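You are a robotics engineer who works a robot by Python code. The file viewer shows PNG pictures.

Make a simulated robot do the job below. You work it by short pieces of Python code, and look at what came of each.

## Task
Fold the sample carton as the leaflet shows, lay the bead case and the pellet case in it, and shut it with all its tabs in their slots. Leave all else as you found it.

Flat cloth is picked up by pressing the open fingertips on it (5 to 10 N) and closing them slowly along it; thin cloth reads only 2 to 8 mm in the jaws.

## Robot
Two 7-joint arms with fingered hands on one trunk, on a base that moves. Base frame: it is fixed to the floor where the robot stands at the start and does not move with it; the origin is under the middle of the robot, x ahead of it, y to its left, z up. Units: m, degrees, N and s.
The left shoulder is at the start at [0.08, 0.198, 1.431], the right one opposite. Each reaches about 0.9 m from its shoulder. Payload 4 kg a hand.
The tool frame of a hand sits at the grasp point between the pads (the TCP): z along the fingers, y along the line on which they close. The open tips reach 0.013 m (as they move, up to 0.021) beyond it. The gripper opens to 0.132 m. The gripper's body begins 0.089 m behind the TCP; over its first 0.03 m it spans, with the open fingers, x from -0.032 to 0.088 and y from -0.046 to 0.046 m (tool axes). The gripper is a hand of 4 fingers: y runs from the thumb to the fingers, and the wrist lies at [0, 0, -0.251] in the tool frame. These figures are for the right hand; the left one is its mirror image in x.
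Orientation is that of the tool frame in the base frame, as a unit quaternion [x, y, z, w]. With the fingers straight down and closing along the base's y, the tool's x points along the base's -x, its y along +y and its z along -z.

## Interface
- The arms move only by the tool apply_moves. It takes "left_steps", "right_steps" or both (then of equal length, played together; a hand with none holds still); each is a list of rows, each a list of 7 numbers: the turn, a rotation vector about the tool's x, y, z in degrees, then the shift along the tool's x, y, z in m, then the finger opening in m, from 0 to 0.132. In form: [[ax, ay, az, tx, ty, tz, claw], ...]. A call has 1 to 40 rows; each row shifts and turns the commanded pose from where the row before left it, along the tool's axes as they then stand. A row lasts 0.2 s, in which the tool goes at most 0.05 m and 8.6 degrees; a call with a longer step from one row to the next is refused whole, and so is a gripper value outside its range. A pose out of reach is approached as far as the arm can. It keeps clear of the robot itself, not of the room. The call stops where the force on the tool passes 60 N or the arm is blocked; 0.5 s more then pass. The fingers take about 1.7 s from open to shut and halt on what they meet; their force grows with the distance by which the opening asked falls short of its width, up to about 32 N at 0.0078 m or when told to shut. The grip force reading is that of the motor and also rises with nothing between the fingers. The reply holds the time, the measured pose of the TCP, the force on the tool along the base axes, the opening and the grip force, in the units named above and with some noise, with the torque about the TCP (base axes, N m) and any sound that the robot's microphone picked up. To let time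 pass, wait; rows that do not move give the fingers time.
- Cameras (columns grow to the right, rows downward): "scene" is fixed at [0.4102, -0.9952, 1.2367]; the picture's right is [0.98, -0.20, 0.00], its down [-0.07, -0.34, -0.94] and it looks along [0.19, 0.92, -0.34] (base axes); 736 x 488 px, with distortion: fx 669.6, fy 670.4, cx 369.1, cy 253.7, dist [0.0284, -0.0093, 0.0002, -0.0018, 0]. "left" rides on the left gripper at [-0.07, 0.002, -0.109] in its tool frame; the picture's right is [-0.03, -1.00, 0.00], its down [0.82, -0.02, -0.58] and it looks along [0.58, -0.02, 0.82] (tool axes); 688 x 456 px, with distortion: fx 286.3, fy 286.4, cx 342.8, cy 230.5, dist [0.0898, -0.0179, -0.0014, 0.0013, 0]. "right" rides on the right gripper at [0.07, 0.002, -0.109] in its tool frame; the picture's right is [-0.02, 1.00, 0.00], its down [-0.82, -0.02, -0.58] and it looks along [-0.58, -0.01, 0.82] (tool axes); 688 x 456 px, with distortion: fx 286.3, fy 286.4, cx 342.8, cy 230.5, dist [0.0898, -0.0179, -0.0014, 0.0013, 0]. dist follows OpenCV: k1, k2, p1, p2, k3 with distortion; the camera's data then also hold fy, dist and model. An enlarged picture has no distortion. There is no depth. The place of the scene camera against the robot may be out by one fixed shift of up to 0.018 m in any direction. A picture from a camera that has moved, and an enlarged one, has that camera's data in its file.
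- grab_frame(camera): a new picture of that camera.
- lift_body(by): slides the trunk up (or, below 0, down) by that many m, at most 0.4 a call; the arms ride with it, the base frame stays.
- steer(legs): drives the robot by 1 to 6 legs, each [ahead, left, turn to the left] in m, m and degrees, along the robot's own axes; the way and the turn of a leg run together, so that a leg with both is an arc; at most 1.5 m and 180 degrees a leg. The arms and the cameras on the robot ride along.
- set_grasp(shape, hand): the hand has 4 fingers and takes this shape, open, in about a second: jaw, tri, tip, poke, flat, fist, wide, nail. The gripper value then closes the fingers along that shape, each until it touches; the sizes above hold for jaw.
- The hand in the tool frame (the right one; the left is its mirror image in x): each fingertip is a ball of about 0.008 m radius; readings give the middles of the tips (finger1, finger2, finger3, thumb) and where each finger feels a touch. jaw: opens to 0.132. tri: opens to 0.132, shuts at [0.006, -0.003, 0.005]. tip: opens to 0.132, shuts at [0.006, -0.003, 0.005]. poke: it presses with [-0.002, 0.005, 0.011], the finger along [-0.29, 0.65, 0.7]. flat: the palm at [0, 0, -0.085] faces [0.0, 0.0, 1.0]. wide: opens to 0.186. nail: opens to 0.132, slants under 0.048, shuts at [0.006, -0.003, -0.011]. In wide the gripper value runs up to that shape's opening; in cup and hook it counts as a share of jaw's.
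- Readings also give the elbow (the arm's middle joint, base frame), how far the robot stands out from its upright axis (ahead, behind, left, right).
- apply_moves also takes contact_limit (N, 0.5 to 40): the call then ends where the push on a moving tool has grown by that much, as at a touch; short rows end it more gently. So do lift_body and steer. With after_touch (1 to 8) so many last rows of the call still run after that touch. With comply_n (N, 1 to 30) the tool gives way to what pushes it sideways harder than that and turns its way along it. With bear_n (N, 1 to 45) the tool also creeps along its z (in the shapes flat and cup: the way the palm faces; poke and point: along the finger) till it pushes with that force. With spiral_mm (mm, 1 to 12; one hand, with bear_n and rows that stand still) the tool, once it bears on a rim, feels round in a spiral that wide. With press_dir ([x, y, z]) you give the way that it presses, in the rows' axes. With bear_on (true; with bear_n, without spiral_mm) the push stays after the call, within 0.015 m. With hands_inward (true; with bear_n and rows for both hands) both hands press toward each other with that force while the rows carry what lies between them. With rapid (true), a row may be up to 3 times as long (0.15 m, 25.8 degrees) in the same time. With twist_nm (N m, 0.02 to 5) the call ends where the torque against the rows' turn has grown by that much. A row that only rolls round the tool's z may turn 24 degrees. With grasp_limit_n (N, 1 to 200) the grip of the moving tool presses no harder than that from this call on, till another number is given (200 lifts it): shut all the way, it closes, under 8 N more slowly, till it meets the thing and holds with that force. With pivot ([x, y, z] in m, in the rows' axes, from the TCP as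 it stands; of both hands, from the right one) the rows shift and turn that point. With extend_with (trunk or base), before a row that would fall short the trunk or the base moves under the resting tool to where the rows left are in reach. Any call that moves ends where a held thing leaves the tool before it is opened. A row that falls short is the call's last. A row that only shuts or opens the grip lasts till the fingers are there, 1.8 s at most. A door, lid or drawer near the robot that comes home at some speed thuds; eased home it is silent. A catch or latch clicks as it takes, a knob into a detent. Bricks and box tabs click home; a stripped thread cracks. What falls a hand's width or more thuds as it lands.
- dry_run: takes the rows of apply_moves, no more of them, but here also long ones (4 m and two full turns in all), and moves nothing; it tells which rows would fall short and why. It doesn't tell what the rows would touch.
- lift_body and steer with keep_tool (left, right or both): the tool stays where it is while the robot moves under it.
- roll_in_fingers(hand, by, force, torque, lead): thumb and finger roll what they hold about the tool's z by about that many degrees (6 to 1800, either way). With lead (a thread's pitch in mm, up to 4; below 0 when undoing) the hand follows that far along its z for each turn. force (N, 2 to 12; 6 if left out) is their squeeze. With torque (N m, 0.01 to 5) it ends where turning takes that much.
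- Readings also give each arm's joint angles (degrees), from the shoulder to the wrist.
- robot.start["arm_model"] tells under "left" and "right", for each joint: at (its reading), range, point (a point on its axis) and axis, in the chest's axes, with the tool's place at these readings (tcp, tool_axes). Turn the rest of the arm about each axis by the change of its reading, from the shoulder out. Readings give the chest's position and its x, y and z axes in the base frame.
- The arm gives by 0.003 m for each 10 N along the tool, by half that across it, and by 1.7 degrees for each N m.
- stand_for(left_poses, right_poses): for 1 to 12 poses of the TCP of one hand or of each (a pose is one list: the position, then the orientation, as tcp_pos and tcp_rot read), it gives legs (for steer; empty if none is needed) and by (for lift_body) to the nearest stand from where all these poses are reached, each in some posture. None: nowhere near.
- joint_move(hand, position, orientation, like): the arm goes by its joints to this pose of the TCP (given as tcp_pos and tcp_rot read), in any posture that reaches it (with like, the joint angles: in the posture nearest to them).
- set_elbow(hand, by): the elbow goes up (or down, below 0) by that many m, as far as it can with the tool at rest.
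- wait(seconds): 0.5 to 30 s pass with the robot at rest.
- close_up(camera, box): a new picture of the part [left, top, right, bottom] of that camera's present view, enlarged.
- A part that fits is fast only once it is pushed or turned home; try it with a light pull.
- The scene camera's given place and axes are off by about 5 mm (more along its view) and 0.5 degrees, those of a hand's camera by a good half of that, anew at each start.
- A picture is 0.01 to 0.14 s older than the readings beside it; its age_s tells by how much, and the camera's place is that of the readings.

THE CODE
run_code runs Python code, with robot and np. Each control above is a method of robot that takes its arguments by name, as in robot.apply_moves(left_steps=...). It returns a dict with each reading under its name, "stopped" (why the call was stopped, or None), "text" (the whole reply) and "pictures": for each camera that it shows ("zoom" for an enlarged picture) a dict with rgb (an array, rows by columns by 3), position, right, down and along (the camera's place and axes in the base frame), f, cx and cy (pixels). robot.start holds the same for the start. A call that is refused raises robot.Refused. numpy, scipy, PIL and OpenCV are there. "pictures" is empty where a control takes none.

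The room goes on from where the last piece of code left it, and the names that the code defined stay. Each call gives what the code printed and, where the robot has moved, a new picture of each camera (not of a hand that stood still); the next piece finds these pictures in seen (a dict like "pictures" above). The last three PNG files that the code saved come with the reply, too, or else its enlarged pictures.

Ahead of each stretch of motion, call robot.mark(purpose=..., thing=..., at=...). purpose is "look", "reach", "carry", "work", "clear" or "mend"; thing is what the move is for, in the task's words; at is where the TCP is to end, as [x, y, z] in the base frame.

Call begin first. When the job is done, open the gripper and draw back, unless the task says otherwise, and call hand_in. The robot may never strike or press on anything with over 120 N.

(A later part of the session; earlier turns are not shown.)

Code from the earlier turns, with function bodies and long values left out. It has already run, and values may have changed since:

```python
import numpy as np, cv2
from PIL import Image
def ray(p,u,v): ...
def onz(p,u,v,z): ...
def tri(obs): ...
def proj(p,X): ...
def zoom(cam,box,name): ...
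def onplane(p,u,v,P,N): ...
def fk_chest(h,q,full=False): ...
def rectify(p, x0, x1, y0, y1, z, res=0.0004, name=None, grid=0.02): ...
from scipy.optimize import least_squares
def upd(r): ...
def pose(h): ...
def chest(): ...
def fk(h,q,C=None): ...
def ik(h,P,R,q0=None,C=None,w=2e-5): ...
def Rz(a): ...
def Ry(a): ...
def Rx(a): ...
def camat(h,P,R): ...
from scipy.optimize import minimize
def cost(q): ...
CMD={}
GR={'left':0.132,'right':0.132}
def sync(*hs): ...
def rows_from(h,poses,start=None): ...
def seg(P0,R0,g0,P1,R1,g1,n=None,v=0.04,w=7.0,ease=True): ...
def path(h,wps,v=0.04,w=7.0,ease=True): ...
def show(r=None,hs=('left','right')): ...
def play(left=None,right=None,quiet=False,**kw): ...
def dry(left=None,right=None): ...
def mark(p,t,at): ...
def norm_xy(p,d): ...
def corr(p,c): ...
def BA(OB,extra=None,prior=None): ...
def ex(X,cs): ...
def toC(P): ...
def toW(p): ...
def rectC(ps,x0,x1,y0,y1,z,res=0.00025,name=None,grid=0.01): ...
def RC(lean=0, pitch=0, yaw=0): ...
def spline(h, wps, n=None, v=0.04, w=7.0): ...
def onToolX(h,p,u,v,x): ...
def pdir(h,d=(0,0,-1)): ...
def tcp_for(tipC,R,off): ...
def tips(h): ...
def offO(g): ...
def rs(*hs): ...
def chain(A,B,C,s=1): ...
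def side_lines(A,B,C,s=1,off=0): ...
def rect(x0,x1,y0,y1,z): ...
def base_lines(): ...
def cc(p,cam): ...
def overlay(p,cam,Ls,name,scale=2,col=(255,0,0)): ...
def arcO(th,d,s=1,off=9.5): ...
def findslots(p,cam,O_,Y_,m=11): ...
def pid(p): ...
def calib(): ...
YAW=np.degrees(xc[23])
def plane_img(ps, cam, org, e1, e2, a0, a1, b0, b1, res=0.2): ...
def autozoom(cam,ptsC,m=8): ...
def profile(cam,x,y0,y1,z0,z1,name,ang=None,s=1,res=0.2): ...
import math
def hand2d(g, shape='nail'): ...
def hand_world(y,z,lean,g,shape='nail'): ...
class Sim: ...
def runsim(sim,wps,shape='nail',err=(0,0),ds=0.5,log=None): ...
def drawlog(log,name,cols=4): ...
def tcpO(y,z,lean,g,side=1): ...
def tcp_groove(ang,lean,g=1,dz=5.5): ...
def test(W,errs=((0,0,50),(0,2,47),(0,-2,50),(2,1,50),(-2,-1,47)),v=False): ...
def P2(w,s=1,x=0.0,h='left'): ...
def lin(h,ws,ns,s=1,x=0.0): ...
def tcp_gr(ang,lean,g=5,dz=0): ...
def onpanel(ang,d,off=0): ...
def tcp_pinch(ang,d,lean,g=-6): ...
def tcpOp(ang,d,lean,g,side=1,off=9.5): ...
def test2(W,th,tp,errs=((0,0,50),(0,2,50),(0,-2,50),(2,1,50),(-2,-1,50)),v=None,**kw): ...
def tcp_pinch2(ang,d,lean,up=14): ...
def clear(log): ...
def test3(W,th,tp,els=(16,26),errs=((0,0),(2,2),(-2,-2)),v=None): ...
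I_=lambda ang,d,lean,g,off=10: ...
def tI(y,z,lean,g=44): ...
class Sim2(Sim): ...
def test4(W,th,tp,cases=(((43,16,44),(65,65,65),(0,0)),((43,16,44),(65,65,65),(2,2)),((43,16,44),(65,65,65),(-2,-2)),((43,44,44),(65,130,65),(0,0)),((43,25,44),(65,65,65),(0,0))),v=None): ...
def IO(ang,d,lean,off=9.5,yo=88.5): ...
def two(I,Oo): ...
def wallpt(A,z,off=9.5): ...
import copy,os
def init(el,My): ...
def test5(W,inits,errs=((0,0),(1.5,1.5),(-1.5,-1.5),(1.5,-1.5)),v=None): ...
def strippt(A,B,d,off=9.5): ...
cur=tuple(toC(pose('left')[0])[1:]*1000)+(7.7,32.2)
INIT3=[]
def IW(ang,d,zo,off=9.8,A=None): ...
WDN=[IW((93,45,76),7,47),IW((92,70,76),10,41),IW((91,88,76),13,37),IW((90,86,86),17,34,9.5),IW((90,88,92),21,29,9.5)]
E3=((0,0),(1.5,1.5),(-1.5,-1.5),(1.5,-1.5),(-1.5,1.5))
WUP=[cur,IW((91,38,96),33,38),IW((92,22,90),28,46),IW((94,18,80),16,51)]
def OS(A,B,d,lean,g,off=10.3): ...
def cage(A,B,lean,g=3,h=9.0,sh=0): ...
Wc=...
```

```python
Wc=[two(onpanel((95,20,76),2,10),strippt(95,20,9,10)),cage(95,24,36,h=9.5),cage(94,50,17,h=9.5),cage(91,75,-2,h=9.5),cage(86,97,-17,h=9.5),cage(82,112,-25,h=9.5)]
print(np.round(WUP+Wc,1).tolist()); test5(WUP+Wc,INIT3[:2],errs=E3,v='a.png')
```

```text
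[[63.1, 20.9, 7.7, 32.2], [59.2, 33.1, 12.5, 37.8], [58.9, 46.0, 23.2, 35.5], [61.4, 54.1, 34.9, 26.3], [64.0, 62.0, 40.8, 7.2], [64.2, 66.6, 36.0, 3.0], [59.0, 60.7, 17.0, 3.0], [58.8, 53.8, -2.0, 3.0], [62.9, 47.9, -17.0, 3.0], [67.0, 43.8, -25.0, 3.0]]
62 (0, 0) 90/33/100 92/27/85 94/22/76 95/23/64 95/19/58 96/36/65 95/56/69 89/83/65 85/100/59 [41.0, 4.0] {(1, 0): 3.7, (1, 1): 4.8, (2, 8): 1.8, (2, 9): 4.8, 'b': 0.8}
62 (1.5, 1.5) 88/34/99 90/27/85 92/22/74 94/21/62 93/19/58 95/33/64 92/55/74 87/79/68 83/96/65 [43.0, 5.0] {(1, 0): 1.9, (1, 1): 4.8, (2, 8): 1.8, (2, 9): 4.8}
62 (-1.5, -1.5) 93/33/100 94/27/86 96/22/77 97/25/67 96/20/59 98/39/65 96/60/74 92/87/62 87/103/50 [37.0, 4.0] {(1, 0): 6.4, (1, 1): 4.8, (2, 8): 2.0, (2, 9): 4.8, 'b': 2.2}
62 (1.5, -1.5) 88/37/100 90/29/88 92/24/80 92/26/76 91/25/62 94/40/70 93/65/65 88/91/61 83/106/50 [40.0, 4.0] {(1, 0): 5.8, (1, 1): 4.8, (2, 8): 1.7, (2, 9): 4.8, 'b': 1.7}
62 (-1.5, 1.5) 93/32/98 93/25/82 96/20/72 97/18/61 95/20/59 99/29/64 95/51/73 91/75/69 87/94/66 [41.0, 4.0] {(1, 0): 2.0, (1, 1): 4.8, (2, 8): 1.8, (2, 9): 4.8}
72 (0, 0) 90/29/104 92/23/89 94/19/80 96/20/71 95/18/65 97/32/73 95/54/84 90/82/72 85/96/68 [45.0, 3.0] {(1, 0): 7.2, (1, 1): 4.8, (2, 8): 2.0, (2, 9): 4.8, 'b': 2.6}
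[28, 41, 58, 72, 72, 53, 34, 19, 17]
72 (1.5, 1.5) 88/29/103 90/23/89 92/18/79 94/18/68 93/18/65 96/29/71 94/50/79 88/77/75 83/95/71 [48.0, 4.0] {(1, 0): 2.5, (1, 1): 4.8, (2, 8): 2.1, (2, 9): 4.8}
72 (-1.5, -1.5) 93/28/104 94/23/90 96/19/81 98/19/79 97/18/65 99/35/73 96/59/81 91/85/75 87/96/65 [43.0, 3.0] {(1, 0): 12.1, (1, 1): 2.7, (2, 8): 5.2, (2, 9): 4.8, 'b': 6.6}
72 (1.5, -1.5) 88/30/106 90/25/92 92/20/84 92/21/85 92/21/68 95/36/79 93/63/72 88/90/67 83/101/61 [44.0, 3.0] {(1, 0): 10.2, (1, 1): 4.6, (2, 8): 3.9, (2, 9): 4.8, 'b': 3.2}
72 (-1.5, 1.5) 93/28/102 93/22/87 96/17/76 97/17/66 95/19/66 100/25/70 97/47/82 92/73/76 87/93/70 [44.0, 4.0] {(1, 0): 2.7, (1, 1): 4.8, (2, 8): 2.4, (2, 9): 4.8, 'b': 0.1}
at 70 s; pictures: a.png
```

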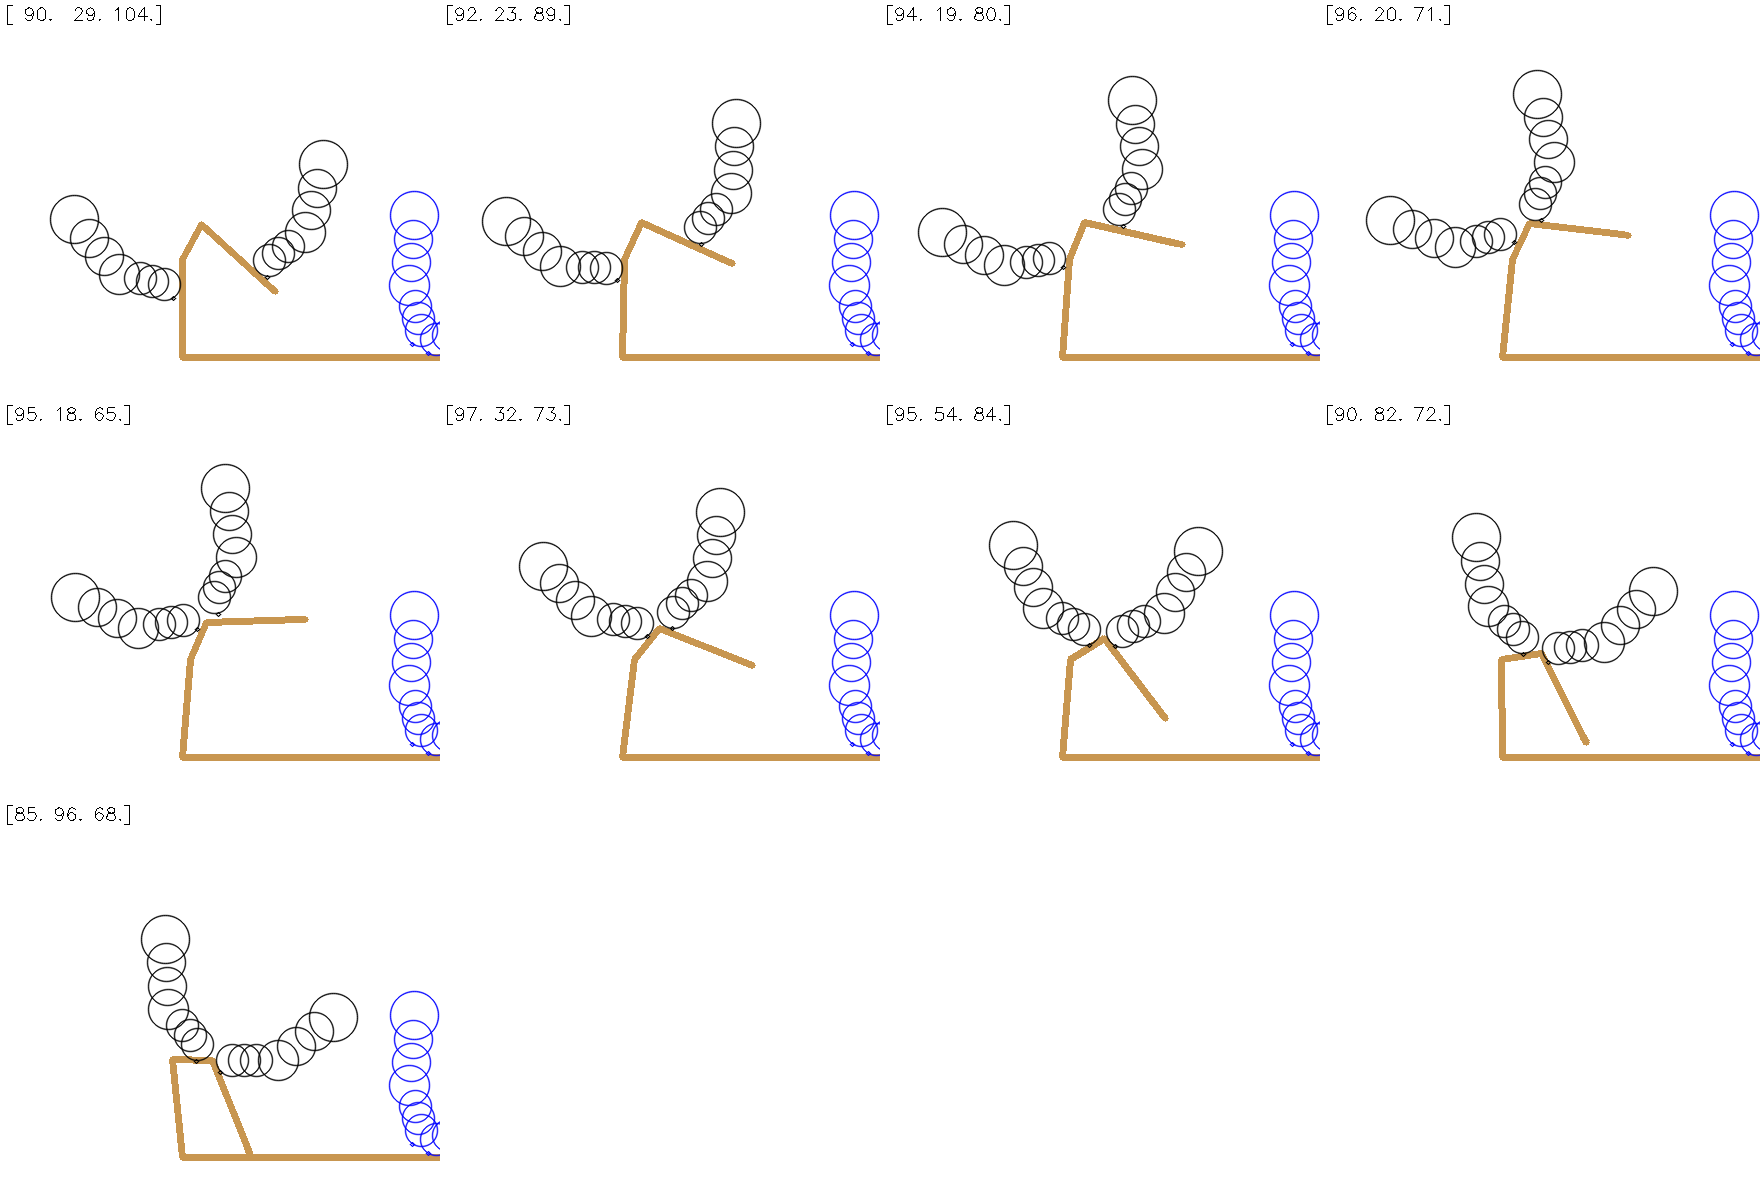

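```python
def sd_base(y,z):
    # signed distance to the base with its slot, and the table
    def box(y0,y1):
        dy=max(y0-y,y-y1); dz=z-3
        return math.hypot(max(dy,0),max(dz,0))+min(max(dy,dz),0)
    return min(box(-100,57),box(61.7,200),z+0.3)
class Sim3(Sim2):
    def step(s,c):
        if s.c is None: s.c=c
        fixed=np.array([[56.7,2.7,0.3],[62.0,2.7,0.3]]); cF=np.vstack([c,fixed]); c0=np.vstack([s.c,fixed]); nf=len(c)
        F0,tip0=s.frames(s.th); cand=[]
        for j,(p,e,L_) in enumerate(F0):
            nn=np.array([-e[1],e[0]]); r=cF[:,:2]-p; u=r@e; v=r@nn
            d=np.hypot(u-np.clip(u,0,L_),v-np.clip(v,-1.5,1.5))-cF[:,2]
            for i in np.nonzero(d<4)[0]:
                if i>=nf and j<2: continue
                ro=c0[i,:2]-p; q=np.array([np.clip(ro@e,0,L_),np.clip(ro@nn,-1.5,1.5)])
                w=p+q[0]*e+q[1]*nn; nrm=c0[i,:2]-w
                nrm=nrm/np.linalg.norm(nrm) if np.linalg.norm(nrm)>1e-6 else nn
                cand.append((j,int(i),q,w,np.array([-nrm[1],nrm[0]])))
        def hub(x,k,m):
            ax=abs(x); return 0.5*k*x*x if k*ax<=m else m*ax-0.5*m*m/k
        def corners(F):
            p,e,L_=F[2]; return [(p[0]+u*e[0]-v*e[1],p[1]+u*e[1]+v*e[0]) for u in(L_,L_-3) for v in(-1.5,1.5)]
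        K0=corners(F0); near=min(k[1] for k in K0)<8
        def E(th,out=None):
            F,tip=s.frames(th); en=sum(hub(th[i]-s.tp[i],s.kv[i],s.Mv[i]) for i in range(3))+15*np.sum((th-s.th)**2)
            for j,i,q,w,tg in cand:
                p,e,L_=F[j]; rx,ry=cF[i,0]-p[0],cF[i,1]-p[1]; u=rx*e[0]+ry*e[1]; v=-rx*e[1]+ry*e[0]
                du=max(-u,u-L_); dv=abs(v)-1.5
                pen=cF[i,2]-(math.hypot(max(du,0),max(dv,0))+min(max(du,dv),0)); kk=s.kc if i<nf else 20
                if pen>0: en+=0.5*kk*pen*pen
                wx=p[0]+q[0]*e[0]-q[1]*e[1]; wy=p[1]+q[0]*e[1]+q[1]*e[0]
                sl=(wx-w[0]-cF[i,0]+c0[i,0])*tg[0]+(wy-w[1]-cF[i,1]+c0[i,1])*tg[1]+s.ft.get((j,i),0)
                m=s.mu*s.N.get((j,i),0)
                if m>0: en+=hub(sl,kk,m)
                if out is not None: out[(j,i)]=(max(0,pen)*kk,float(np.clip(sl,-m/kk,m/kk)))
            if near:
                for k,(kp,k0) in enumerate(zip(corners(F),K0)):
                    pen=-sd_base(*kp) if k<2 else 3-kp[1]
                    if pen>0: en+=10*pen*pen
                    sl=kp[0]-k0[0]+s.ft.get(k,0); m=s.mu*s.N.get(k,0)
                    if m>0: en+=hub(sl,20,m)
                    if out is not None: out[k]=(max(0,pen)*20,float(np.clip(sl,-m/20,m/20)))
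            return en
        th=s.th
        for it in range(2):
            th=minimize(lambda x:E(s.th+x*0.01),(th-s.th)*100,method='BFGS',options={'gtol':1e-3}).x*0.01+s.th
            out={};E(th,out); s.N={k:0.5*v[0]+0.5*s.N.get(k,v[0]) for k,v in out.items()}
        s.ft={k:v[1] for k,v in out.items()}; s.th=th; s.c=c
        lim=s.Mv/s.kv; s.tp=th-np.clip(th-s.tp,-lim,lim)
        s.con={k:round(float(v[0]),1) for k,v in out.items() if v[0]>0.05}
def to3(sm):
    s3=copy.deepcopy(sm); s3.__class__=Sim3; s3.kc=6; return s3
def solveB(A,ytip=59.4,ztip=1.0):
    f=lambda x:chain(A,x[0],x[1])[4]-[ytip,ztip]
    return least_squares(f,[180-A,A]).x
for A in(35,45,55,65,75,85,90): print(A,solveB(A,59.4,2).round(0),solveB(A,59.4,0.5).round(0))
Wc=[two(onpanel((95,20,76),2,10),strippt(95,20,9,10)),cage(95,24,36,h=9.5),cage(88,52,18,h=9.5),cage(66,88,4,h=9.5),cage(44,122,-14,h=9.5),cage(42,136,-18,h=9.5),
    cage(58,124,-20,h=9),cage(75,110,-20,h=8.5),cage(90,96,-20,h=8.5)]
I4=[]
for sm in INIT3[:2]:
    s3=to3(sm); runsim(s3,WUP,ds=0.8); I4.append(s3)
print(np.round(Wc,1).tolist())
def test6(W,inits,errs,v=None):
    for k,s0 in enumerate(inits):
        for er in errs:
            sim=copy.deepcopy(s0); log=[]
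            Wk=[W[0]]+[(w[0]+er[0],w[1]+er[1],w[2],w[3]) for w in W[1:]]
            res=runsim(sim,Wk,log=log,ds=0.6)
            print(int(sim.Mv[1]),er,' '.join('%d/%d/%d'%tuple(x[0])+('(%d,%d)'%tuple(x[1]) if x[1][1]<8 else '') for x in res),res[-1][2])
            if v and k==0 and er==(0,0): drawlog(log,v,4); print(clear(log))
test6([WUP[-1]]+Wc,I4,E3,v='a.png')
```

```text
35 [138.  44.] [142.  41.]
45 [129.  53.] [133.  49.]
55 [119.  62.] [124.  58.]
65 [110.  71.] [114.  67.]
75 [100.  80.] [105.  76.]
85 [91. 90.] [95. 86.]
90 [86. 95.] [90. 90.]
[[64.0, 62.0, 40.8, 7.2], [64.2, 66.6, 36.0, 3.0], [64.9, 61.9, 18.0, 3.0], [80.8, 53.5, 4.0, 3.0], [95.2, 38.9, -14.0, 3.0], [95.9, 33.6, -18.0, 3.0], [85.7, 40.5, -20.0, 3.0], [72.6, 44.7, -20.0, 3.0], [60.0, 46.1, -20.0, 3.0]]
62 (0, 0) 96/23/65 95/19/59 90/38/67 68/78/65 46/115/68(61,5) 42/130/52(59,3) 58/120/59(58,1) 73/108/72(59,0) 55/86/61 {}
[72, 72, 60, 60, 52, 49, 38, 25, 13]
62 (1.5, 1.5) 94/21/63 93/19/59 89/34/67 67/72/69 44/107/72 40/122/63(62,4) 56/113/59 73/104/59 87/94/59(36,7) {(1, 1): 1.5}
62 (-1.5, -1.5) 97/25/67 97/20/59 92/42/67 69/85/61 48/123/59(60,3) 42/135/45(58,2) 55/122/57(58,2) 55/92/60 55/90/59 {}
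62 (1.5, -1.5) 94/27/73 93/22/61 88/45/68 66/83/67 44/118/68(63,4) 39/131/51(60,3) 55/123/56(58,1) 67/113/67(58,1) 55/86/59 {}
62 (-1.5, 1.5) 97/18/60 95/20/59 92/32/65 70/73/66 48/112/67 45/128/54(59,2) 61/117/63(58,2) 77/104/76(59,0) 60/86/64 {}
72 (0, 0) 96/20/72 95/18/66 91/34/76 69/76/74 47/114/71(63,4) 42/129/53(60,3) 58/120/61(59,1) 73/108/72(59,0) 84/98/82(59,0) {(1, 1): 7.0, 1: 0.1, 2: 0.2, 3: 6.4}
72 (1.5, 1.5) 94/18/69 93/18/66 90/30/74 68/69/78 45/107/80(65,7) 41/121/64(62,4) 56/113/66(58,5) 73/104/66(51,5) 88/93/66(41,4) {(1, 1): 1.9}
72 (-1.5, -1.5) 98/22/76 97/18/66 92/39/76 70/83/69 48/123/59(60,3) 42/134/47(59,2) 54/123/57(59,1) 68/111/70(59,1) 55/89/66 {}
72 (1.5, -1.5) 96/3/103 94/19/68 89/42/77 67/81/74 44/117/69(63,4) 39/130/52(60,3) 55/122/58(59,1) 68/112/67(59,1) 55/85/66 {}
72 (-1.5, 1.5) 97/17/66 96/19/66 93/28/72 71/70/75 49/111/72(61,6) 46/127/54(59,2) 61/116/65(59,1) 77/103/77(59,0) 72/91/79 {}
at 70 s; pictures: a.png
```

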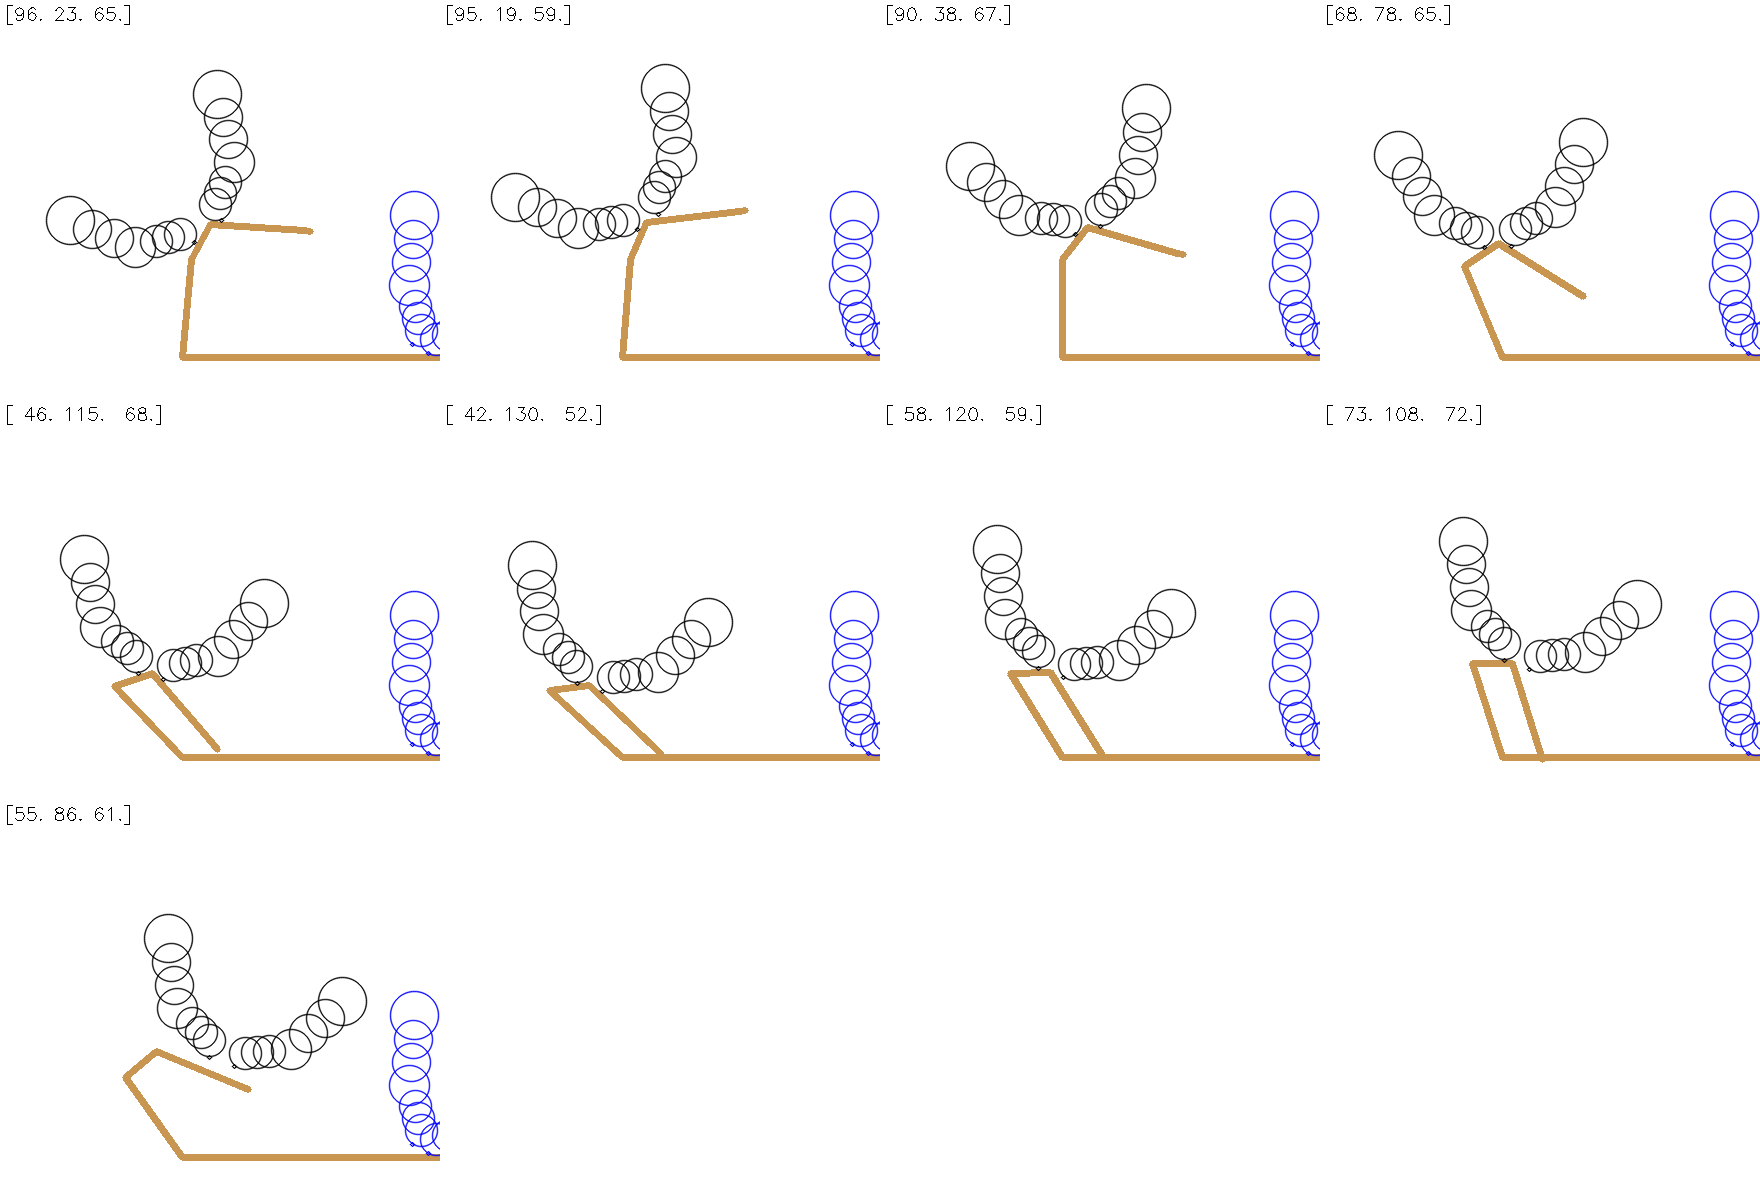

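```python
Wc=[two(onpanel((95,20,76),2,10),strippt(95,20,9,10)),cage(95,26,35,h=9.5)]
rs('left'); pl=lin('left',WUP[1:]+Wc,[2,2,2,3,2]); dry(left=pl)
mark('mend','sample carton (left top strip)',pl[-1][0])
r=play(left=pl+[pl[-1]]*1); print(tips('left'))
profile('left',56,130,-10,-10,110,'a.png',(95,20,62))
z=zoom('left',[270,130,420,330],'b.png')
```

```text
every row is in reach
left fingertips at the last pose, as now bent (base frame): [[0.57, 0.159, 0.948], [0.606, 0.162, 0.948], [0.604, 0.201, 0.92], [0.568, 0.199, 0.92]]
t 72.1 stopped: stopped in row 10 (left hand): the held thing left the tool; the commanded pose is now the measured one
left [0.5879 0.1733 0.9186] err [ 0.6 -1.2 -7.6] [-4.7 -0.8  0.3] F [0.6, 0.2, 2.4] T [0.02, 0.04, -0.04] w 0.0146 gf 4.7 q [20.4, -2.8, 22.9, 76.8, 89.1, -133.5, -49.2]
  > left_touch: [[-0.0214, 0.0065, -0.0065], [0.0165, 0.0044, -0.0069], -, [-0.0202, -0.0077, -0.0065]]
  > right_still pressing with: 9
  > left joints allow a turn about the tool's z of: [120.0, -240.0]
  > stopped in row 10 (left hand): the held thing left the tool; the commanded pose is now the measured one
[[-17.9955  61.5134  76.9859]
 [ 19.3048  63.018   76.2082]
 [ 18.6302  80.1249  62.2139]
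 [-18.4532  80.4022  59.8186]]
at 72 s; pictures: scene, left, a.png, b.png
```

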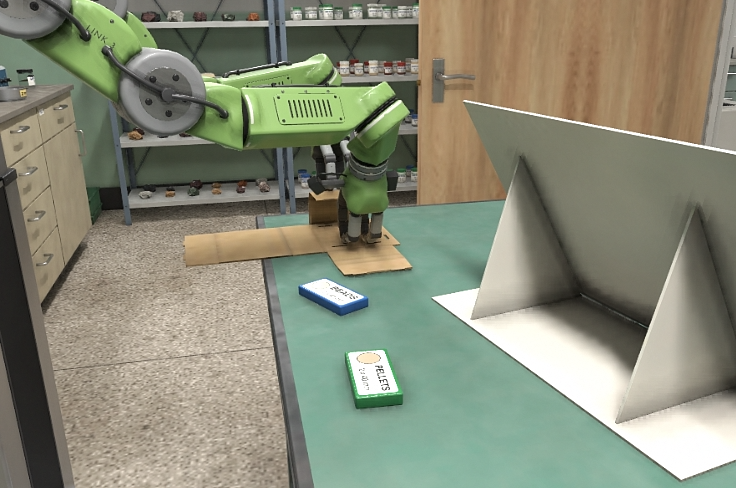

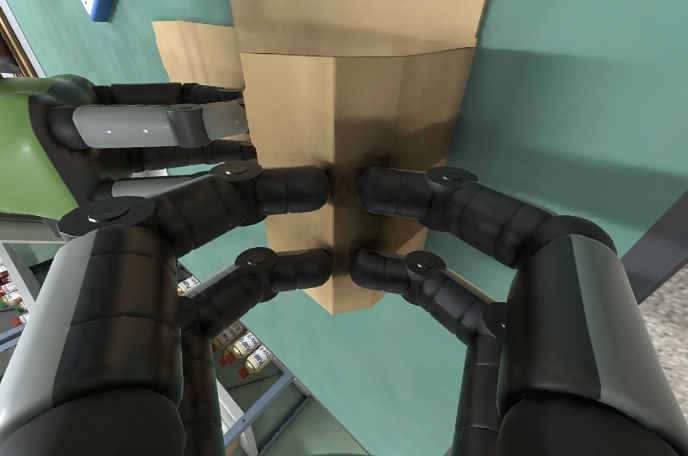

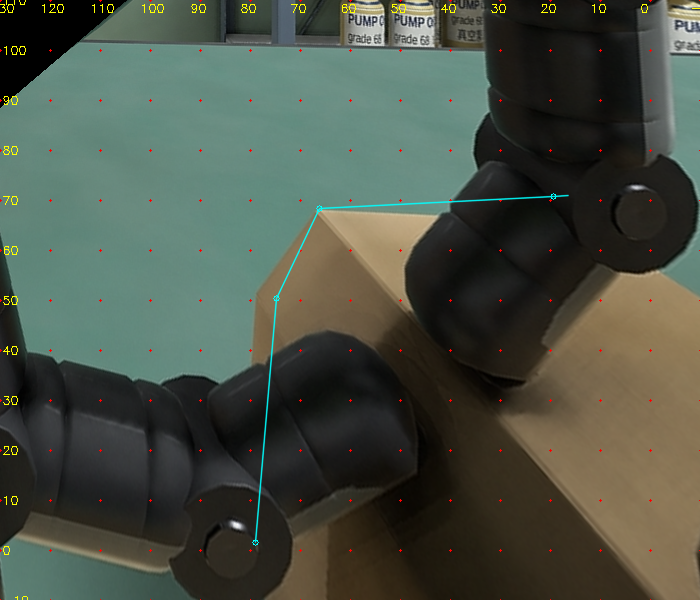

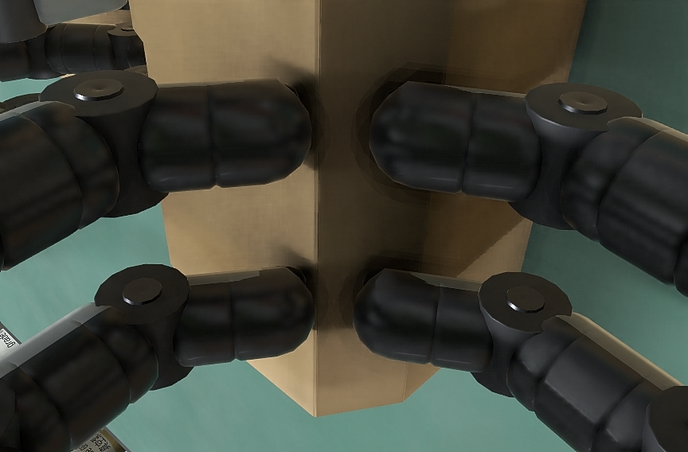

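```python
def setc(h,w,s=1,x=0):
    CMD[h]=pose(h)
GR['left']=0.008
Wp=[cage(93,35,32,g=3,h=9.5),cage(86,58,17,h=9.2),cage(66,88,4,h=9),cage(48,116,-10,h=9)]
print(np.round(Wp,1).tolist(),toC(pose('left')[0]))
pl=lin('left',Wp,[2,3,4,4])
mark('work','sample carton (left tabs into their slots)',pl[-1][0])
r=play(left=pl+[pl[-1]]*1); print(tips('left'))
def views(ang,s=1,cams=('left','right')):
    profile(cams[0],56,*((140,20) if s>0 else (-20,-140)),-10,90,'a.png',ang,s)
    ps=autozoom(cams[1],[(x,s*y,z) for x in(-60,10) for y in(45,85) for z in(0,25)])
    overlay(ps[-1],cams[1],base_lines()+side_lines(*ang,s),'b.png',scale=1)
    ps=autozoom('scene',[(x,s*y,z) for x in(-70,60) for y in(45,100) for z in(0,50)])
    Image.fromarray(ps[-1]['rgb']).save('c.png')
views((48,112,62))
```

```text
[[63.3, 64.9, 32.0, 3.0], [65.7, 60.4, 17.0, 3.0], [80.8, 53.0, 4.0, 3.0], [92.9, 41.5, -10.0, 3.0]] [0.0006 0.0623 0.0586]
t 73.7 stopped: stopped in row 5 (left hand): the held thing left the tool; the commanded pose is now the measured one
left [0.5876 0.1772 0.9258] err [  2.3 -26.6  24.3] [-38.1  -2.2   0. ] F [-0.6, 0.3, -0.2] T [-0.02, -0.02, 0.02] w 0.0037 gf 0.1 q [14.7, -5.6, 26.8, 81.6, 79.8, -135.8, -42.4]
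  > left_touch: [-, -, [0.0205, -0.0043, -0.0033], -]
  > right_still pressing with: 9
  > left joints allow a turn about the tool's z of: [130.0, -230.0]
  > stopped in row 5 (left hand): the held thing left the tool; the commanded pose is now the measured one
[[-17.6041  64.1024  80.774 ]
 [ 18.3923  62.4884  80.3824]
 [ 17.8557  79.0004  70.7587]
 [-17.244   80.2421  70.6631]]
at 74 s; pictures: scene, left, a.png, b.png, c.png
```

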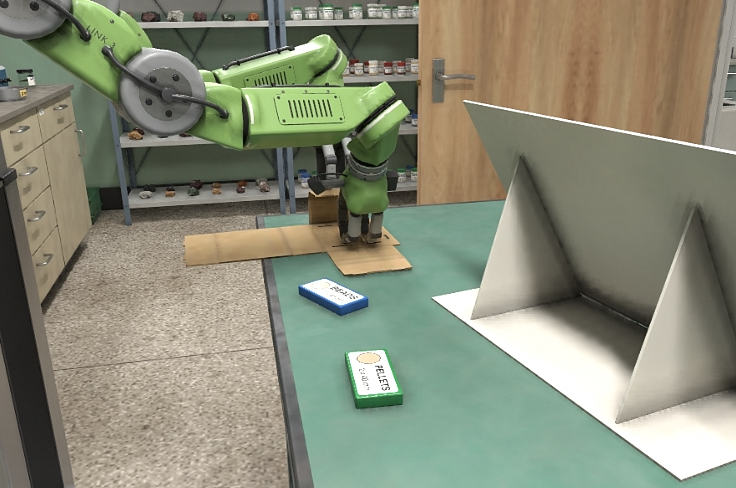

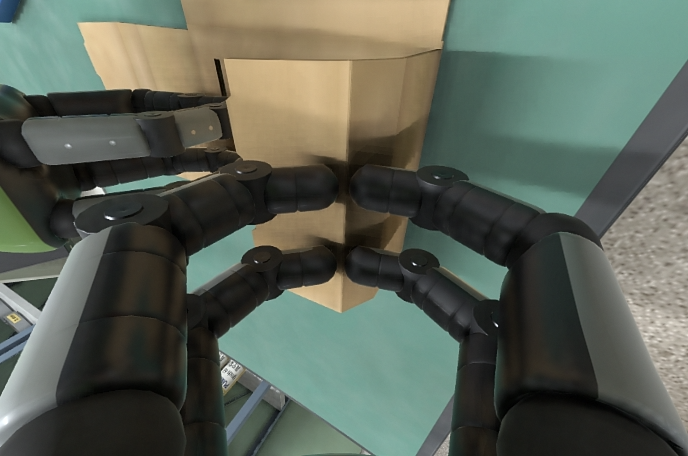

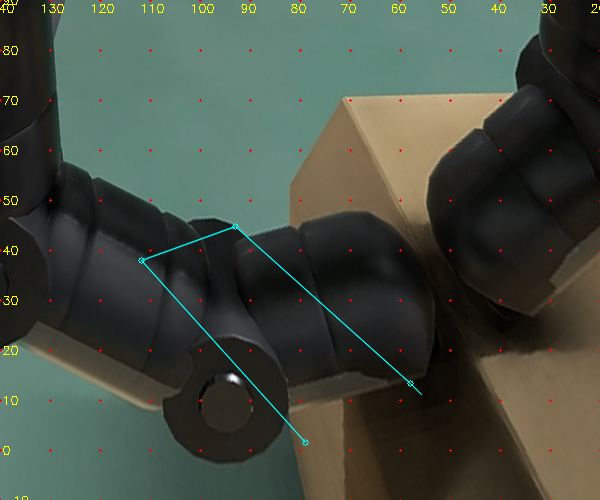

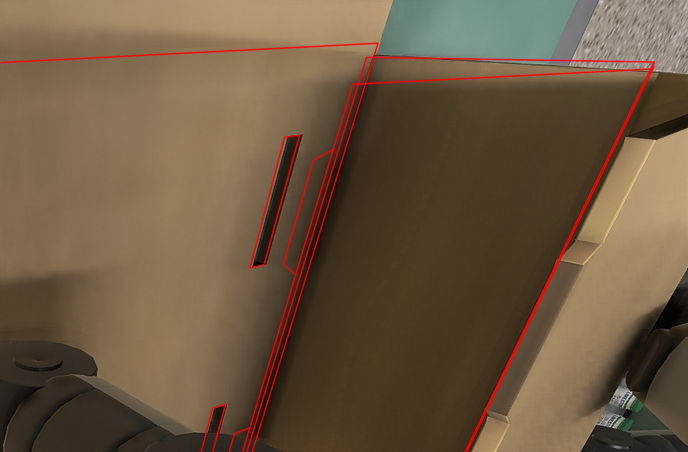

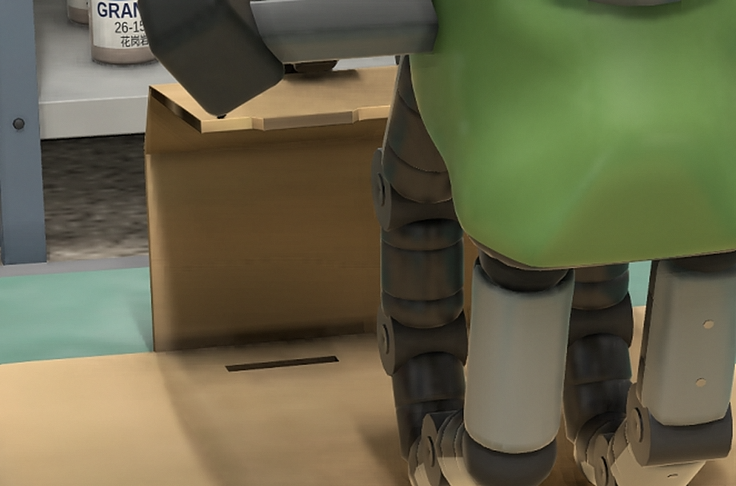

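```python
GR['left']=0.003
Wp=[cage(84,60,17,h=9.2),cage(66,88,4,h=9),cage(48,116,-10,h=9)]
pl=lin('left',Wp,[3,4,4])
r=play(left=pl+[pl[-1]]*1); print(tips('left'))
views((48,112,62))
```

```text
t 76.3 stopped: None
left [0.5854 0.2043 0.9032] err [0.1 0.5 1.7] [-0.   0.2  0.3] F [-0.1, 1.3, 2.9] T [0.0, 0.0, 0.0] w 0.0029 gf 0.1 q [-5.9, -4.6, 24.0, 84.6, 39.1, -133.7, -33.4]
  > left_touch: [-, [0.0204, 0.003, -0.0033], [0.0184, -0.0059, -0.0033], [-0.0182, -0.0047, -0.0027]]
  > right_still pressing with: 9
  > left joints allow a turn about the tool's z of: [140.0, -210.0]
[[-17.8115  81.3195  52.0201]
 [ 18.1858  82.7336  52.9117]
 [ 18.2024 101.5728  54.9103]
 [-17.6945 101.3935  55.6574]]
at 76 s; pictures: scene, left, a.png, b.png, c.png
```

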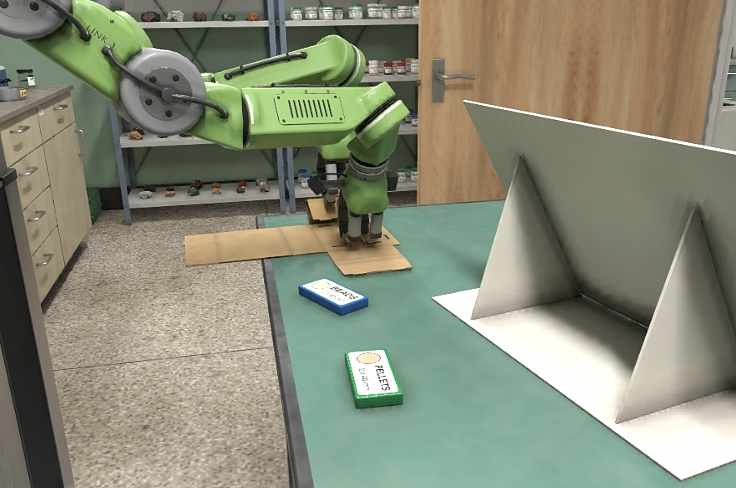

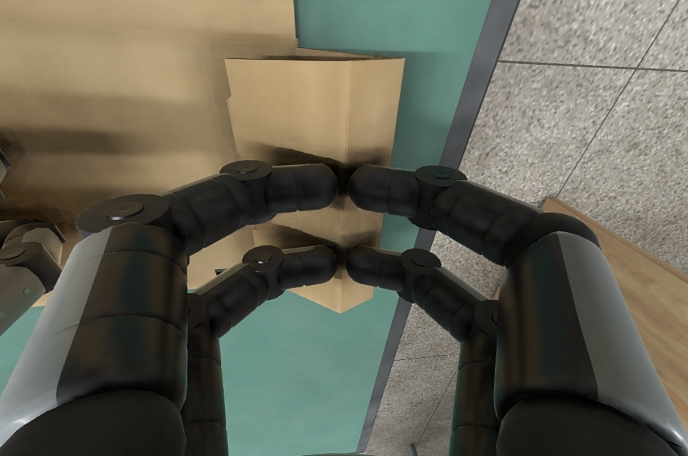

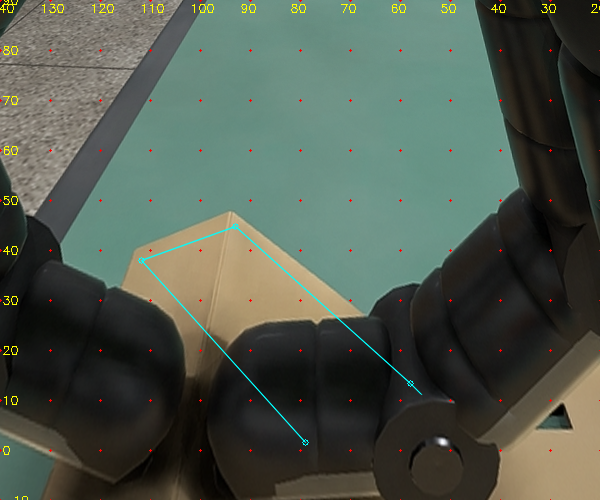

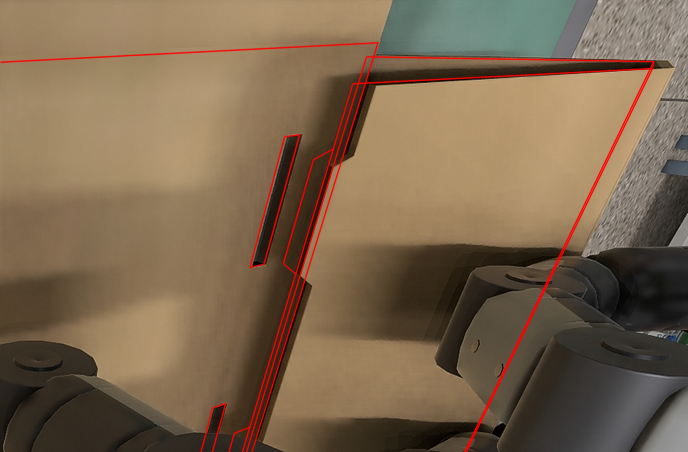

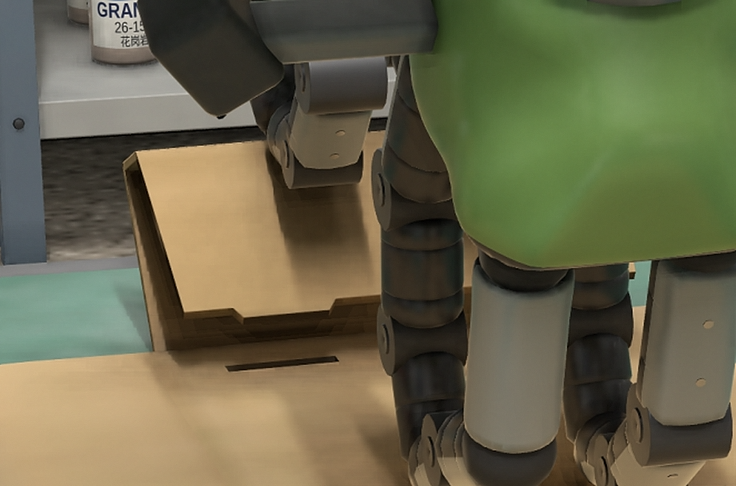

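```python
def rel(h,dy,dz,n,lean=None,g=None,s=1,dx=0):
    P=CMD[h][0]+Rz(YAW)@np.array([dx,s*dy,dz])/1000
    R=None if lean is None else RC(s*lean,0,180 if h=='left' else 0)
    return path(h,[(P,R,None if g is None else g/1000,n)],ease=False)
pl=rel('left',-0.5,-7.5,3,lean=-12)
r=play(left=pl+[pl[-1]]*3); print(tips('left'))
views((46,124,58))
```

```text
t 77.8 stopped: None
left [0.5846 0.2039 0.8956] err [-0.8  0.6  1.6] [0.3 0.1 0.2] F [-0.9, 1.6, 3.7] T [0.02, 0.0, 0.01] w 0.0036 gf 0.2 q [-7.2, -3.8, 22.7, 83.6, 35.8, -131.9, -33.6]
  > left_mean force: [-0.89, 1.77, 4.21]
  > left_touch: [-, -, [0.0191, -0.0039, -0.0033], [-0.018, -0.0035, -0.0031]]
  > right_mean force: [-0.57, -0.64, 8.38]
  > right_still pressing with: 9
  > left joints allow a turn about the tool's z of: [140.0, -210.0]
[[-18.9893  80.7456  43.9938]
 [ 17.5078  81.9191  44.2033]
 [ 17.4617  99.7533  47.3719]
 [-18.5401 100.5817  48.3143]]
at 78 s; pictures: scene, left, a.png, b.png, c.png
```

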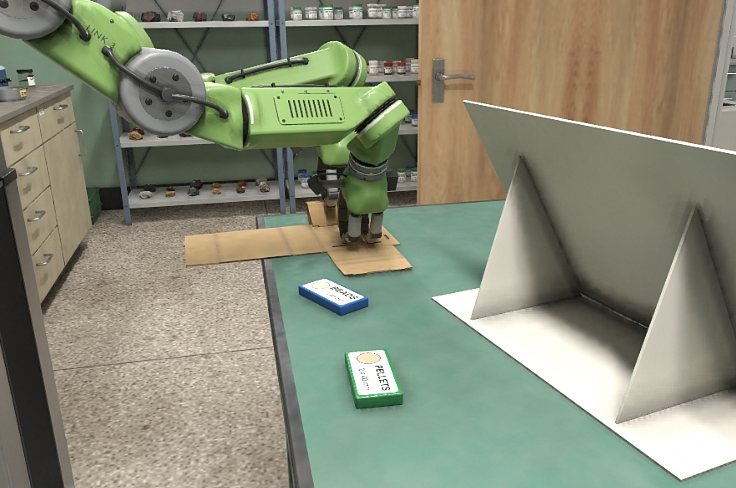

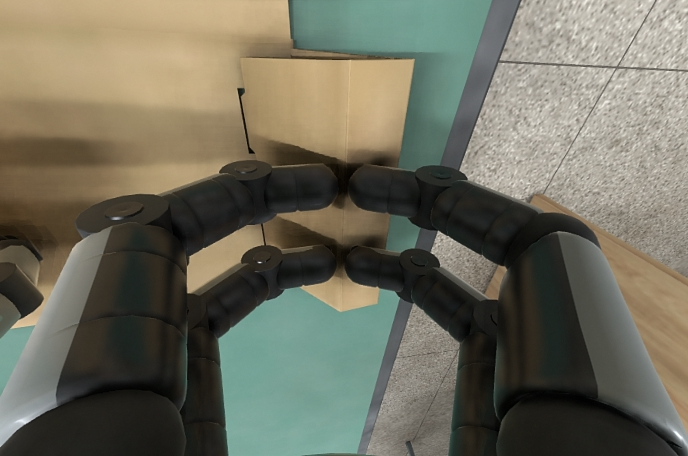

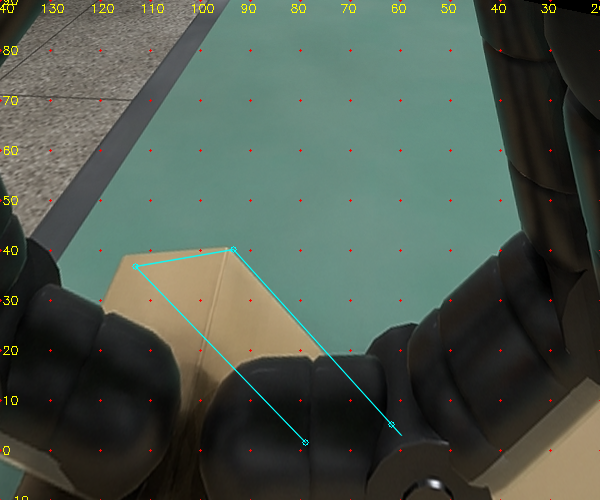

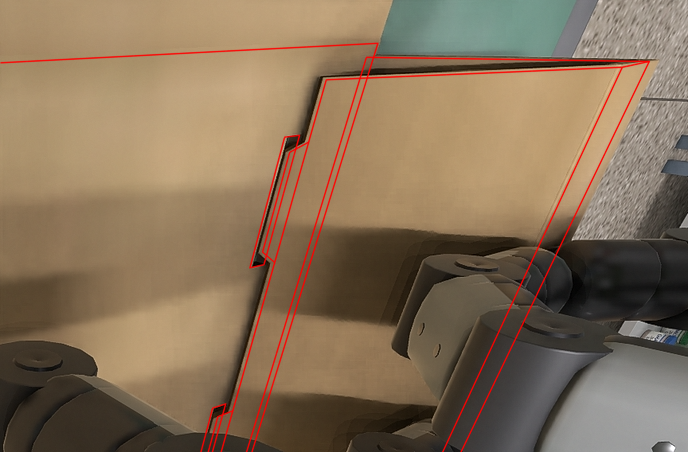

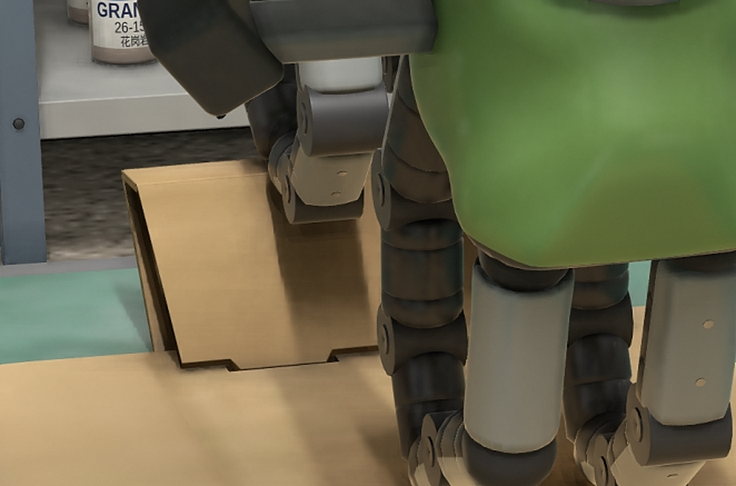

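```python
def relpath(h,steps,s=1):
    # steps: (dy,dz,lean,g,n) from the present commanded pose
    P0=CMD[h][0]; w=[]
    for dy,dz,lean,g,n_ in steps: w.append((P0+Rz(YAW)@np.array([0,s*dy,dz])/1000,RC(s*lean,0,180 if h=='left' else 0),g/1000,n_))
    return path(h,w,ease=False)
pl=relpath('left',[(-5.5,4.4,-12,10,3),(-14.2,7.6,-12,10,3)])
mark('work','sample carton (stand the left wall up)',pl[-1][0])
r=play(left=pl+[pl[-1]]*2); print(tips('left'))
views((70,110,70))
```

```text
t 79.5 stopped: None
left [0.5842 0.1882 0.8992] err [-2.1 -0.9 -2.4] [0.2 0.2 0.2] F [0.1, -0.4, -0.2] T [0.02, -0.01, 0.0] w 0.0103 gf 0.1 q [-9.4, -4.2, 24.0, 83.3, 37.2, -133.8, -30.3]
  > left_mean force: [0.14, 0.27, 0.07]
  > right_mean force: [-1.35, -0.12, 8.46]
  > right_still pressing with: 9
  > left joints allow a turn about the tool's z of: [140.0, -210.0]
  > heard: click, click
[[-19.6934  62.2853  47.0412]
 [ 15.3086  62.2399  47.6299]
 [ 15.7473  88.0337  52.7861]
 [-21.252   87.7301  52.8449]]
at 80 s; pictures: scene, left, a.png, b.png, c.png
```

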